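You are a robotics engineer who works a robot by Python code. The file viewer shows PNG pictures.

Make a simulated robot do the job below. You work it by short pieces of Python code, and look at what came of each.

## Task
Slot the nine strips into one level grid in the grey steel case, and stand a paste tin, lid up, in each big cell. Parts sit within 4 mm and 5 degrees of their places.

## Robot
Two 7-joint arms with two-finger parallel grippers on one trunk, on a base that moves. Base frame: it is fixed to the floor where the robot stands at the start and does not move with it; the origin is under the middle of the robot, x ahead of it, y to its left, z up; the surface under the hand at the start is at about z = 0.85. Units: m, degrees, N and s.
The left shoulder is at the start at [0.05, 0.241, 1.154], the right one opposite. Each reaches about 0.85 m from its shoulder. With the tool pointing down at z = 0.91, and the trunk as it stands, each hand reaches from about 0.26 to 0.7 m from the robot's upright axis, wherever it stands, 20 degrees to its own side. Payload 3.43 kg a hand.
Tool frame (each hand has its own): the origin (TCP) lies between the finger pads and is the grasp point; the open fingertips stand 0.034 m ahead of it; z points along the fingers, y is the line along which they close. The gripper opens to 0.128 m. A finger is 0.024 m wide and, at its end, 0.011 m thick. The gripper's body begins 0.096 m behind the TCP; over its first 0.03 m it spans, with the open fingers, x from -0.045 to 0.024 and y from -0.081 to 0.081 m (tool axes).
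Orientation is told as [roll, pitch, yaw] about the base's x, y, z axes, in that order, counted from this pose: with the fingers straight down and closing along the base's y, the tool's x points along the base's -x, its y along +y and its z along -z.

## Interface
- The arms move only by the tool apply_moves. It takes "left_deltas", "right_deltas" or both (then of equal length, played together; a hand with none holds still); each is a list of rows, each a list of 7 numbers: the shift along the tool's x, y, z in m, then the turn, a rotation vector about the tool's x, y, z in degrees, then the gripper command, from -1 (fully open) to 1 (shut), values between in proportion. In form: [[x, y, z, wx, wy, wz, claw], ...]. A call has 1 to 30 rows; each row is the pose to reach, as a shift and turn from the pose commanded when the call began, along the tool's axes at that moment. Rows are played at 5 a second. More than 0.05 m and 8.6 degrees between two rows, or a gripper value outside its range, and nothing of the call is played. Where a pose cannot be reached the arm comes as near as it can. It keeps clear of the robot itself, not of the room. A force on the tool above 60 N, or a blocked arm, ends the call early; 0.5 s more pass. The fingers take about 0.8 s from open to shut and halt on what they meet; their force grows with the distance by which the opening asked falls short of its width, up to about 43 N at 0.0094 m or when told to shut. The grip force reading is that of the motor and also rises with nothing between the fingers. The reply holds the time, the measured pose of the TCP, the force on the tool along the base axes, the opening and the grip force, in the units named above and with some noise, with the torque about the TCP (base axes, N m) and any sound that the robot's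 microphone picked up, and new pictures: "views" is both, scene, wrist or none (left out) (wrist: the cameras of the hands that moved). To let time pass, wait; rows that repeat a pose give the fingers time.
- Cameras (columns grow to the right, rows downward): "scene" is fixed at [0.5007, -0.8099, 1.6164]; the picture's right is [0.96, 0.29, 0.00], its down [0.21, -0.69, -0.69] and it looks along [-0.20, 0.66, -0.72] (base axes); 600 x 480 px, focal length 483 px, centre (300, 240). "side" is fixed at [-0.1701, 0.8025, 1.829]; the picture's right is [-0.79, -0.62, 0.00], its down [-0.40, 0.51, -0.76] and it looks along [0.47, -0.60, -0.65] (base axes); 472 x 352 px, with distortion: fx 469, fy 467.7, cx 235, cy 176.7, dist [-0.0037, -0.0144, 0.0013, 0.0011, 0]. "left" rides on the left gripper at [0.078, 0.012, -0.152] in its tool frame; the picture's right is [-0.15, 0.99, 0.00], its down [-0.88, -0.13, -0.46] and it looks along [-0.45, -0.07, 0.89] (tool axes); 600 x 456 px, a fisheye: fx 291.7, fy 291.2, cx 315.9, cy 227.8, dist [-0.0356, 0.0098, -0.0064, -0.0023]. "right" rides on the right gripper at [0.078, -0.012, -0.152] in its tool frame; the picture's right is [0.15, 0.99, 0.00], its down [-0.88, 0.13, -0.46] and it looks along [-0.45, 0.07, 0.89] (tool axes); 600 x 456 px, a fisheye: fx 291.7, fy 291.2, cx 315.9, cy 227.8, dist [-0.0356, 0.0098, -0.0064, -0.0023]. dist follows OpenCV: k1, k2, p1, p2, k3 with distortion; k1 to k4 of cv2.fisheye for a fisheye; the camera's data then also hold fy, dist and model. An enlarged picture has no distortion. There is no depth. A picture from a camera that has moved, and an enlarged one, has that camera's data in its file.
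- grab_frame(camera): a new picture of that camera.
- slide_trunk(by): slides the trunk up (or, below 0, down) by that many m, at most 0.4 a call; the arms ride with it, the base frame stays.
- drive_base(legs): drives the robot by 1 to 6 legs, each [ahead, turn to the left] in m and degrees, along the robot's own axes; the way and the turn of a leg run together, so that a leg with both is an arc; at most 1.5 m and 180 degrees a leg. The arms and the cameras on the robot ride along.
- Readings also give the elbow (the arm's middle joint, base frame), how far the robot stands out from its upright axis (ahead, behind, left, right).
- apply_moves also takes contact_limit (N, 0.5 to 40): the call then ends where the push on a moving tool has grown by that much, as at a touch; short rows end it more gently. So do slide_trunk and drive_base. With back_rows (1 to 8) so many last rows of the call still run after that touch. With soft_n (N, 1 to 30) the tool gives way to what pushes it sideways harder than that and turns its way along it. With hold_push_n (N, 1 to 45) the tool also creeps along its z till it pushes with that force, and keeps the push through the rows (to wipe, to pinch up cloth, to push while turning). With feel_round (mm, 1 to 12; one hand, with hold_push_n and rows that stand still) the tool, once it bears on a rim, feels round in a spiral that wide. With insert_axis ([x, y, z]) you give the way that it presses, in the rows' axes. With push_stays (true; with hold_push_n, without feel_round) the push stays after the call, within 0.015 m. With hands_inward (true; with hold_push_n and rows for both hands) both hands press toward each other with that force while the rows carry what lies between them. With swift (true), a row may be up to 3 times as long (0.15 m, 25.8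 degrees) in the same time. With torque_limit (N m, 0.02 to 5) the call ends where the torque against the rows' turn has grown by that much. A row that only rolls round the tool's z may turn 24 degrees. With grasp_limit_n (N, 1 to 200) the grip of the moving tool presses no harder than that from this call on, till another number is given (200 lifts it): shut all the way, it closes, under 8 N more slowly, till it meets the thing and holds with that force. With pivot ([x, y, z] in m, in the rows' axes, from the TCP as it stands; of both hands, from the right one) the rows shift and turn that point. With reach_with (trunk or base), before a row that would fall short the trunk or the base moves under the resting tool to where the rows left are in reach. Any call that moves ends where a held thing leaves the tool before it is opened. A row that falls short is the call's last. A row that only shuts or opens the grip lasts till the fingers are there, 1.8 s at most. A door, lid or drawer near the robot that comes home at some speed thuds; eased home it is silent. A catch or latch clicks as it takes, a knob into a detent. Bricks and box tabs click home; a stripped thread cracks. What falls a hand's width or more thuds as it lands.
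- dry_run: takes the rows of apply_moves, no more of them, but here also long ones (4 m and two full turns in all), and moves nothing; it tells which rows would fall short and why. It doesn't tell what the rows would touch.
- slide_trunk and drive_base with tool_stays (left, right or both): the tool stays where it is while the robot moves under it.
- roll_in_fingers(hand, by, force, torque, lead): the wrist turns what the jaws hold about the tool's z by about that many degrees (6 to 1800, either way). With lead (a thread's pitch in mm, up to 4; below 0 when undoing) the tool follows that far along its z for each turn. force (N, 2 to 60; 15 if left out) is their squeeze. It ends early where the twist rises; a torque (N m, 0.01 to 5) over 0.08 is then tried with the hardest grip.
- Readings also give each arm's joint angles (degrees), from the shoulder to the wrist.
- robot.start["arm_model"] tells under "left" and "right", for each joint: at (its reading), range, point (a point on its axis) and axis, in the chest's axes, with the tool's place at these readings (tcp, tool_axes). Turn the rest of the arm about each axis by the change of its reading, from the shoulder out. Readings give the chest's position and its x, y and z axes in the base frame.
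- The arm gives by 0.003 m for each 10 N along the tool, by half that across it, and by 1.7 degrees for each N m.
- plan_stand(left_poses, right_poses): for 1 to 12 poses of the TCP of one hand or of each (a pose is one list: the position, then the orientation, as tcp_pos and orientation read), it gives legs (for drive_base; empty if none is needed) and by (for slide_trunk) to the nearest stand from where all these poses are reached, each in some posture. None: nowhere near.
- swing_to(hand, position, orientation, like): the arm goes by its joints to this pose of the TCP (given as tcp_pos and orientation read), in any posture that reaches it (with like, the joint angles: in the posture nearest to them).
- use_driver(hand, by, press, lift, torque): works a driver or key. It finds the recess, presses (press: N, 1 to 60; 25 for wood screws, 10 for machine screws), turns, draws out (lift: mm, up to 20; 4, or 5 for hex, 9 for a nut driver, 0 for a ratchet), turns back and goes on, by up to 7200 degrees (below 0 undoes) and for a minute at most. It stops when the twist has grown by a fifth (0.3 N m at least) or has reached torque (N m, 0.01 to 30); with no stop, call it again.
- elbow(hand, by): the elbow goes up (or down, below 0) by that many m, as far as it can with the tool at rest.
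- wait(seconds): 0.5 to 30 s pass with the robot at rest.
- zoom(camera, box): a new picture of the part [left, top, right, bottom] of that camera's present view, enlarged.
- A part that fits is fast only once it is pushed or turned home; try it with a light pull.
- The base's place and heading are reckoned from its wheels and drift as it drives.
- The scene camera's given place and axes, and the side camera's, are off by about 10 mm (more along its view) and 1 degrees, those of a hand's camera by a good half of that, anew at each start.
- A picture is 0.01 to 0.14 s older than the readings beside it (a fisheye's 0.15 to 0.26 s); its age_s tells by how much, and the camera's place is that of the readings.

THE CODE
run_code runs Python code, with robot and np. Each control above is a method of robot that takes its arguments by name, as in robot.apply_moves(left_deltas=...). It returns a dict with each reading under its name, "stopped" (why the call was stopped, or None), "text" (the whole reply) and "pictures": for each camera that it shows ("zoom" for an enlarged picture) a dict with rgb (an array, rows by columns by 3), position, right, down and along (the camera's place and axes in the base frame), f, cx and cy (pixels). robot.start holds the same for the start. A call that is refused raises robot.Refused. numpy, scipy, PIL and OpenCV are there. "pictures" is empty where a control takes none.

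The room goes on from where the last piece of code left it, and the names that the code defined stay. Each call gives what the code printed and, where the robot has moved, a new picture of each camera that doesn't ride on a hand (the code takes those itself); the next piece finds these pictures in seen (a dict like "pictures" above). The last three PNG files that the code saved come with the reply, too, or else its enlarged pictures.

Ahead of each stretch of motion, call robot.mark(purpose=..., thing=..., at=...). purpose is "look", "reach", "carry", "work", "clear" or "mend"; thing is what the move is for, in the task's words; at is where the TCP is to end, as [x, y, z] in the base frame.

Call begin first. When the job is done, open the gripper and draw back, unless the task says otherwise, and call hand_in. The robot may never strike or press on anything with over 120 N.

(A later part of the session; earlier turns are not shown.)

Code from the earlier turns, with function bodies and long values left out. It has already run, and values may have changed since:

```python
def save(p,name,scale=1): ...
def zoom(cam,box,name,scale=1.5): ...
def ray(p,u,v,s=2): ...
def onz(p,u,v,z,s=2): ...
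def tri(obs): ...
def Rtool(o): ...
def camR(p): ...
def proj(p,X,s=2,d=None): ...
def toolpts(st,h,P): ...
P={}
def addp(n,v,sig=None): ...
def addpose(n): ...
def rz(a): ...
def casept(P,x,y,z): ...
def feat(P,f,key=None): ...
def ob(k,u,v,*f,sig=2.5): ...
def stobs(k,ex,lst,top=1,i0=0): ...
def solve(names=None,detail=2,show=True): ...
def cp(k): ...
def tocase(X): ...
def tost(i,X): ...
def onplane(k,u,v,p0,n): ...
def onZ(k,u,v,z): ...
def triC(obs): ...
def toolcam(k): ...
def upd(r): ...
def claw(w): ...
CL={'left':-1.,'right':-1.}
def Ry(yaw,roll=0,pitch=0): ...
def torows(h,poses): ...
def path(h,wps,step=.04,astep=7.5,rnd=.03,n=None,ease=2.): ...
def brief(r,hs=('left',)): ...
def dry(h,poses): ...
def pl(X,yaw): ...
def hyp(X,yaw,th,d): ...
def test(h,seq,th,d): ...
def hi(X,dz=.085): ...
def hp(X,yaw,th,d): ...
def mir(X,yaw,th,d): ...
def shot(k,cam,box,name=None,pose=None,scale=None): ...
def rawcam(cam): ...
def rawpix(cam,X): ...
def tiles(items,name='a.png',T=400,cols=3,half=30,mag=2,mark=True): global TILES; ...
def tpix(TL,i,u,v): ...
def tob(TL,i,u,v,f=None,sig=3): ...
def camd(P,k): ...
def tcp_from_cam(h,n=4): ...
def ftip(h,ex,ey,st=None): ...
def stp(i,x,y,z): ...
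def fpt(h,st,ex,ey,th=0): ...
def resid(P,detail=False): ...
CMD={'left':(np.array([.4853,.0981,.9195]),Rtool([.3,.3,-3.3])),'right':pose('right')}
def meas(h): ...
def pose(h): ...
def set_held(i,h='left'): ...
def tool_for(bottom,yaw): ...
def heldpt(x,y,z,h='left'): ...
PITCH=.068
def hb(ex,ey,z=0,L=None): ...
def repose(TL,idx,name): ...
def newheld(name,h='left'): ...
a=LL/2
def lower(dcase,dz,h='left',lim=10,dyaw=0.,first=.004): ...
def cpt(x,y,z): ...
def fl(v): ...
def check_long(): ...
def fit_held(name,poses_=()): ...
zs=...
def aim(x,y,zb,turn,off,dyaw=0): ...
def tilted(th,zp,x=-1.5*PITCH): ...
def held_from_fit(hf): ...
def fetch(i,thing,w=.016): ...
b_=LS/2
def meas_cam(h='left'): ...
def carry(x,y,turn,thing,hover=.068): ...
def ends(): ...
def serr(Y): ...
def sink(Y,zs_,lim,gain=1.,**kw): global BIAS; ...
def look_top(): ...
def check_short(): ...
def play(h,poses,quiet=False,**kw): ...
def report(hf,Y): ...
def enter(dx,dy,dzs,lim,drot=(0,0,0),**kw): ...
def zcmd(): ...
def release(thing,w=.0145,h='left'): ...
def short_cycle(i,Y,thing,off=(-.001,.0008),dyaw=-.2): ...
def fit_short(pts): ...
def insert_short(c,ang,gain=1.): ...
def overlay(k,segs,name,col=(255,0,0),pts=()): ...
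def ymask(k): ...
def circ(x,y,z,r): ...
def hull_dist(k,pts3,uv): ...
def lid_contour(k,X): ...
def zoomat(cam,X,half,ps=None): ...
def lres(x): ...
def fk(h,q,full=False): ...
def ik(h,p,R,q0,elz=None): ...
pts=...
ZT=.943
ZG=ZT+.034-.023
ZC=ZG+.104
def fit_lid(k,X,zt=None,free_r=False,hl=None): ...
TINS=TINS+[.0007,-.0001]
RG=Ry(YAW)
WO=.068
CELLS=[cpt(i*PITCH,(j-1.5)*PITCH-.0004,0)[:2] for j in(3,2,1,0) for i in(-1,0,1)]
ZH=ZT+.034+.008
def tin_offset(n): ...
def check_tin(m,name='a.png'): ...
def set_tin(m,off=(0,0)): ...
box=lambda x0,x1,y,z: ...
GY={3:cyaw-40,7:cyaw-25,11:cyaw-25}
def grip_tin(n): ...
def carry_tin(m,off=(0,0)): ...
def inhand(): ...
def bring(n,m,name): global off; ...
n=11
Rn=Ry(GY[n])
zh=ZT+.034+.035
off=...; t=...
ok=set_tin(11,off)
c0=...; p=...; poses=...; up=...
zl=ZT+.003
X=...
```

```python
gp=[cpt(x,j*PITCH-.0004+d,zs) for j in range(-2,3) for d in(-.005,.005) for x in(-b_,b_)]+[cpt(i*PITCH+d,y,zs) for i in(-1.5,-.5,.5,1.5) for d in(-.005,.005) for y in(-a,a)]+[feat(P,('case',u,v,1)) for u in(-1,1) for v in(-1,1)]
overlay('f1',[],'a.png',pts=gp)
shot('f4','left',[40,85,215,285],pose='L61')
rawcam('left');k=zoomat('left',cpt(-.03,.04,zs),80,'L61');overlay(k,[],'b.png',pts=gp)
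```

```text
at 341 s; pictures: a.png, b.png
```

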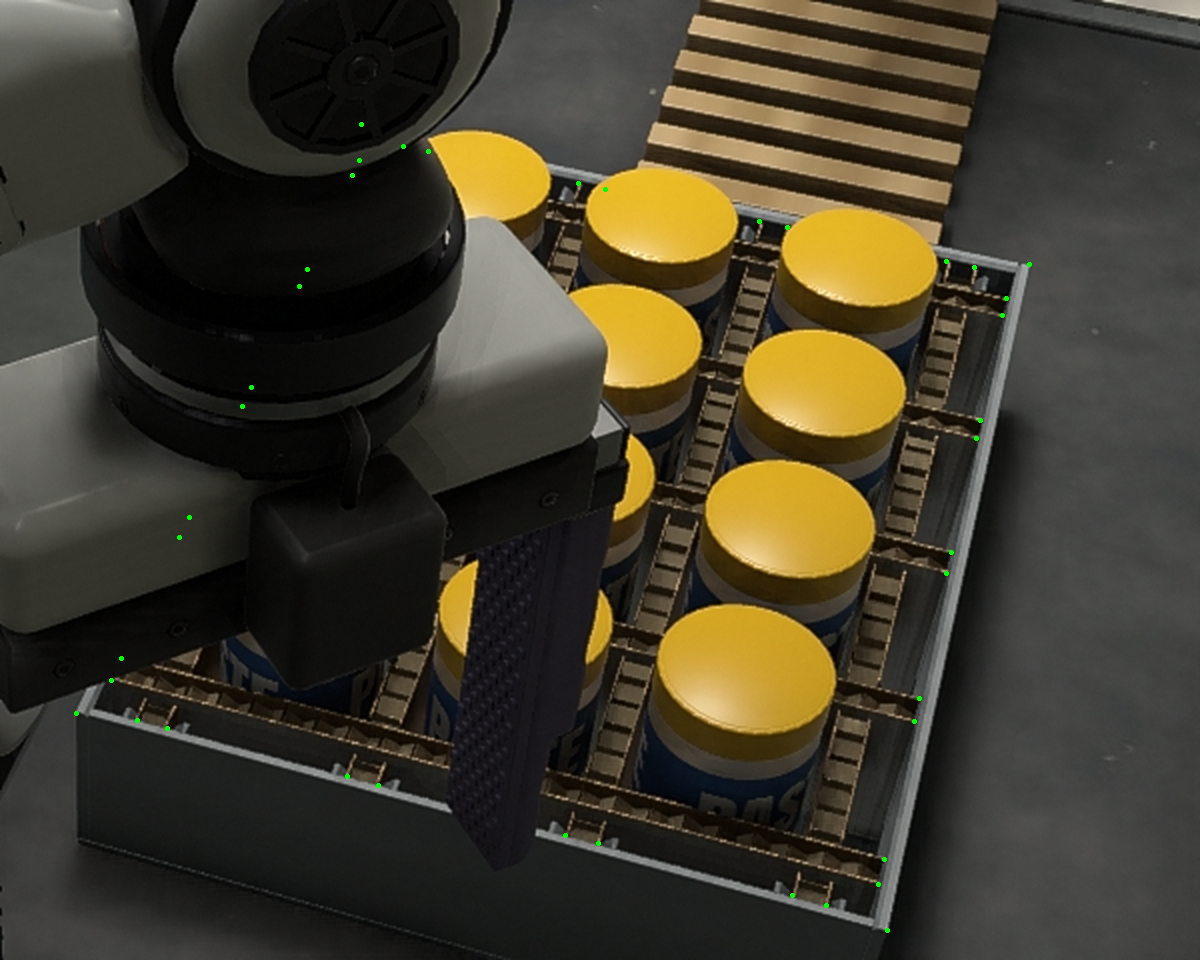

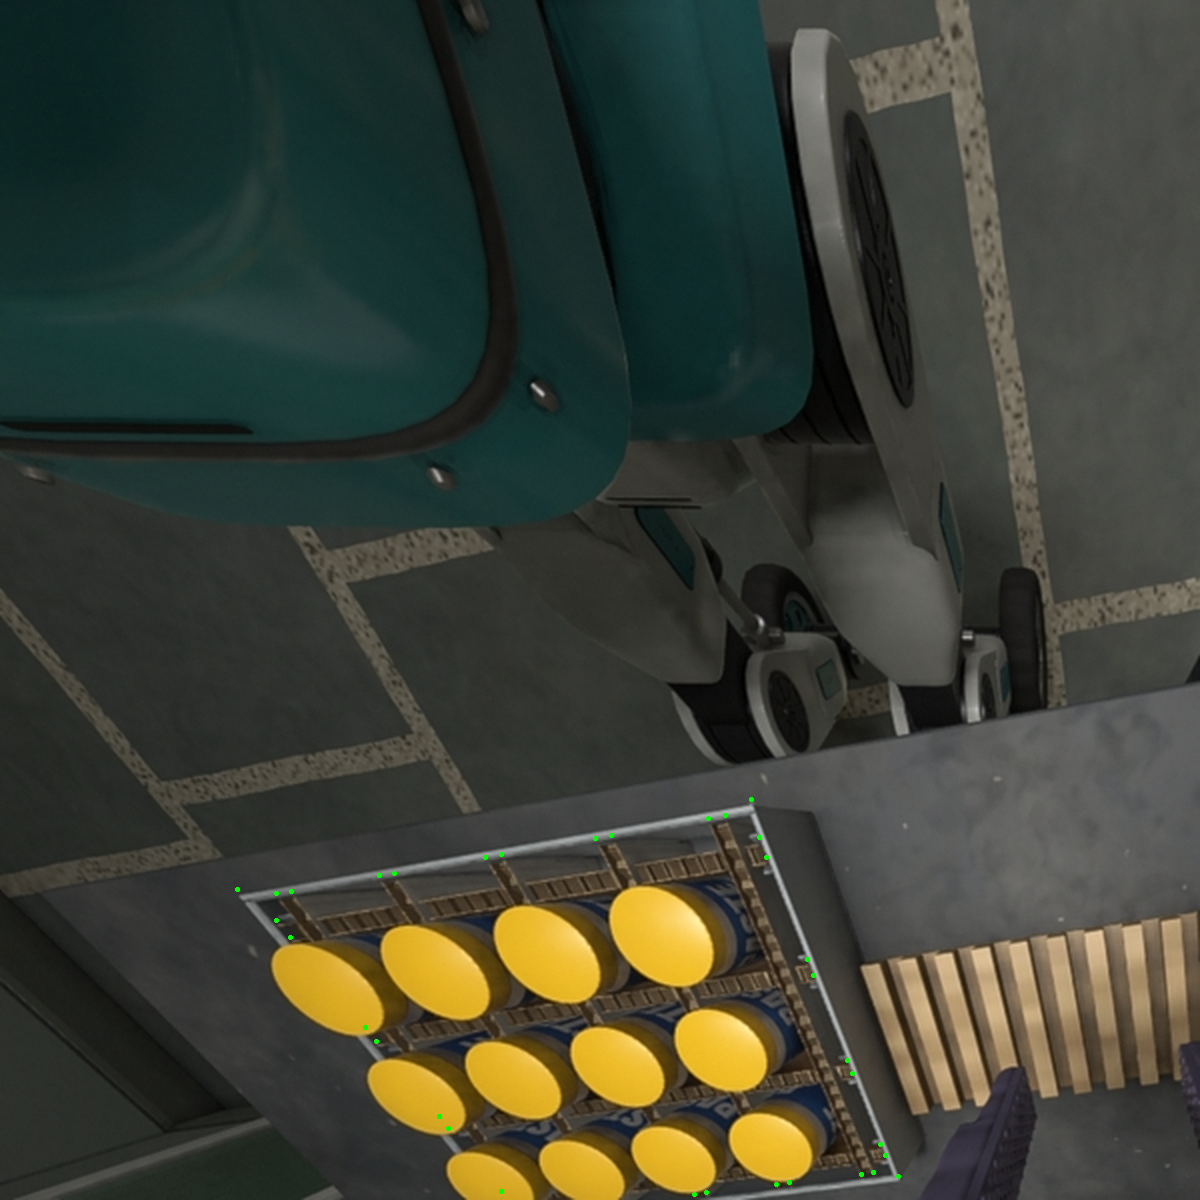

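Request:
hand_in()

```text
Handed in.
```

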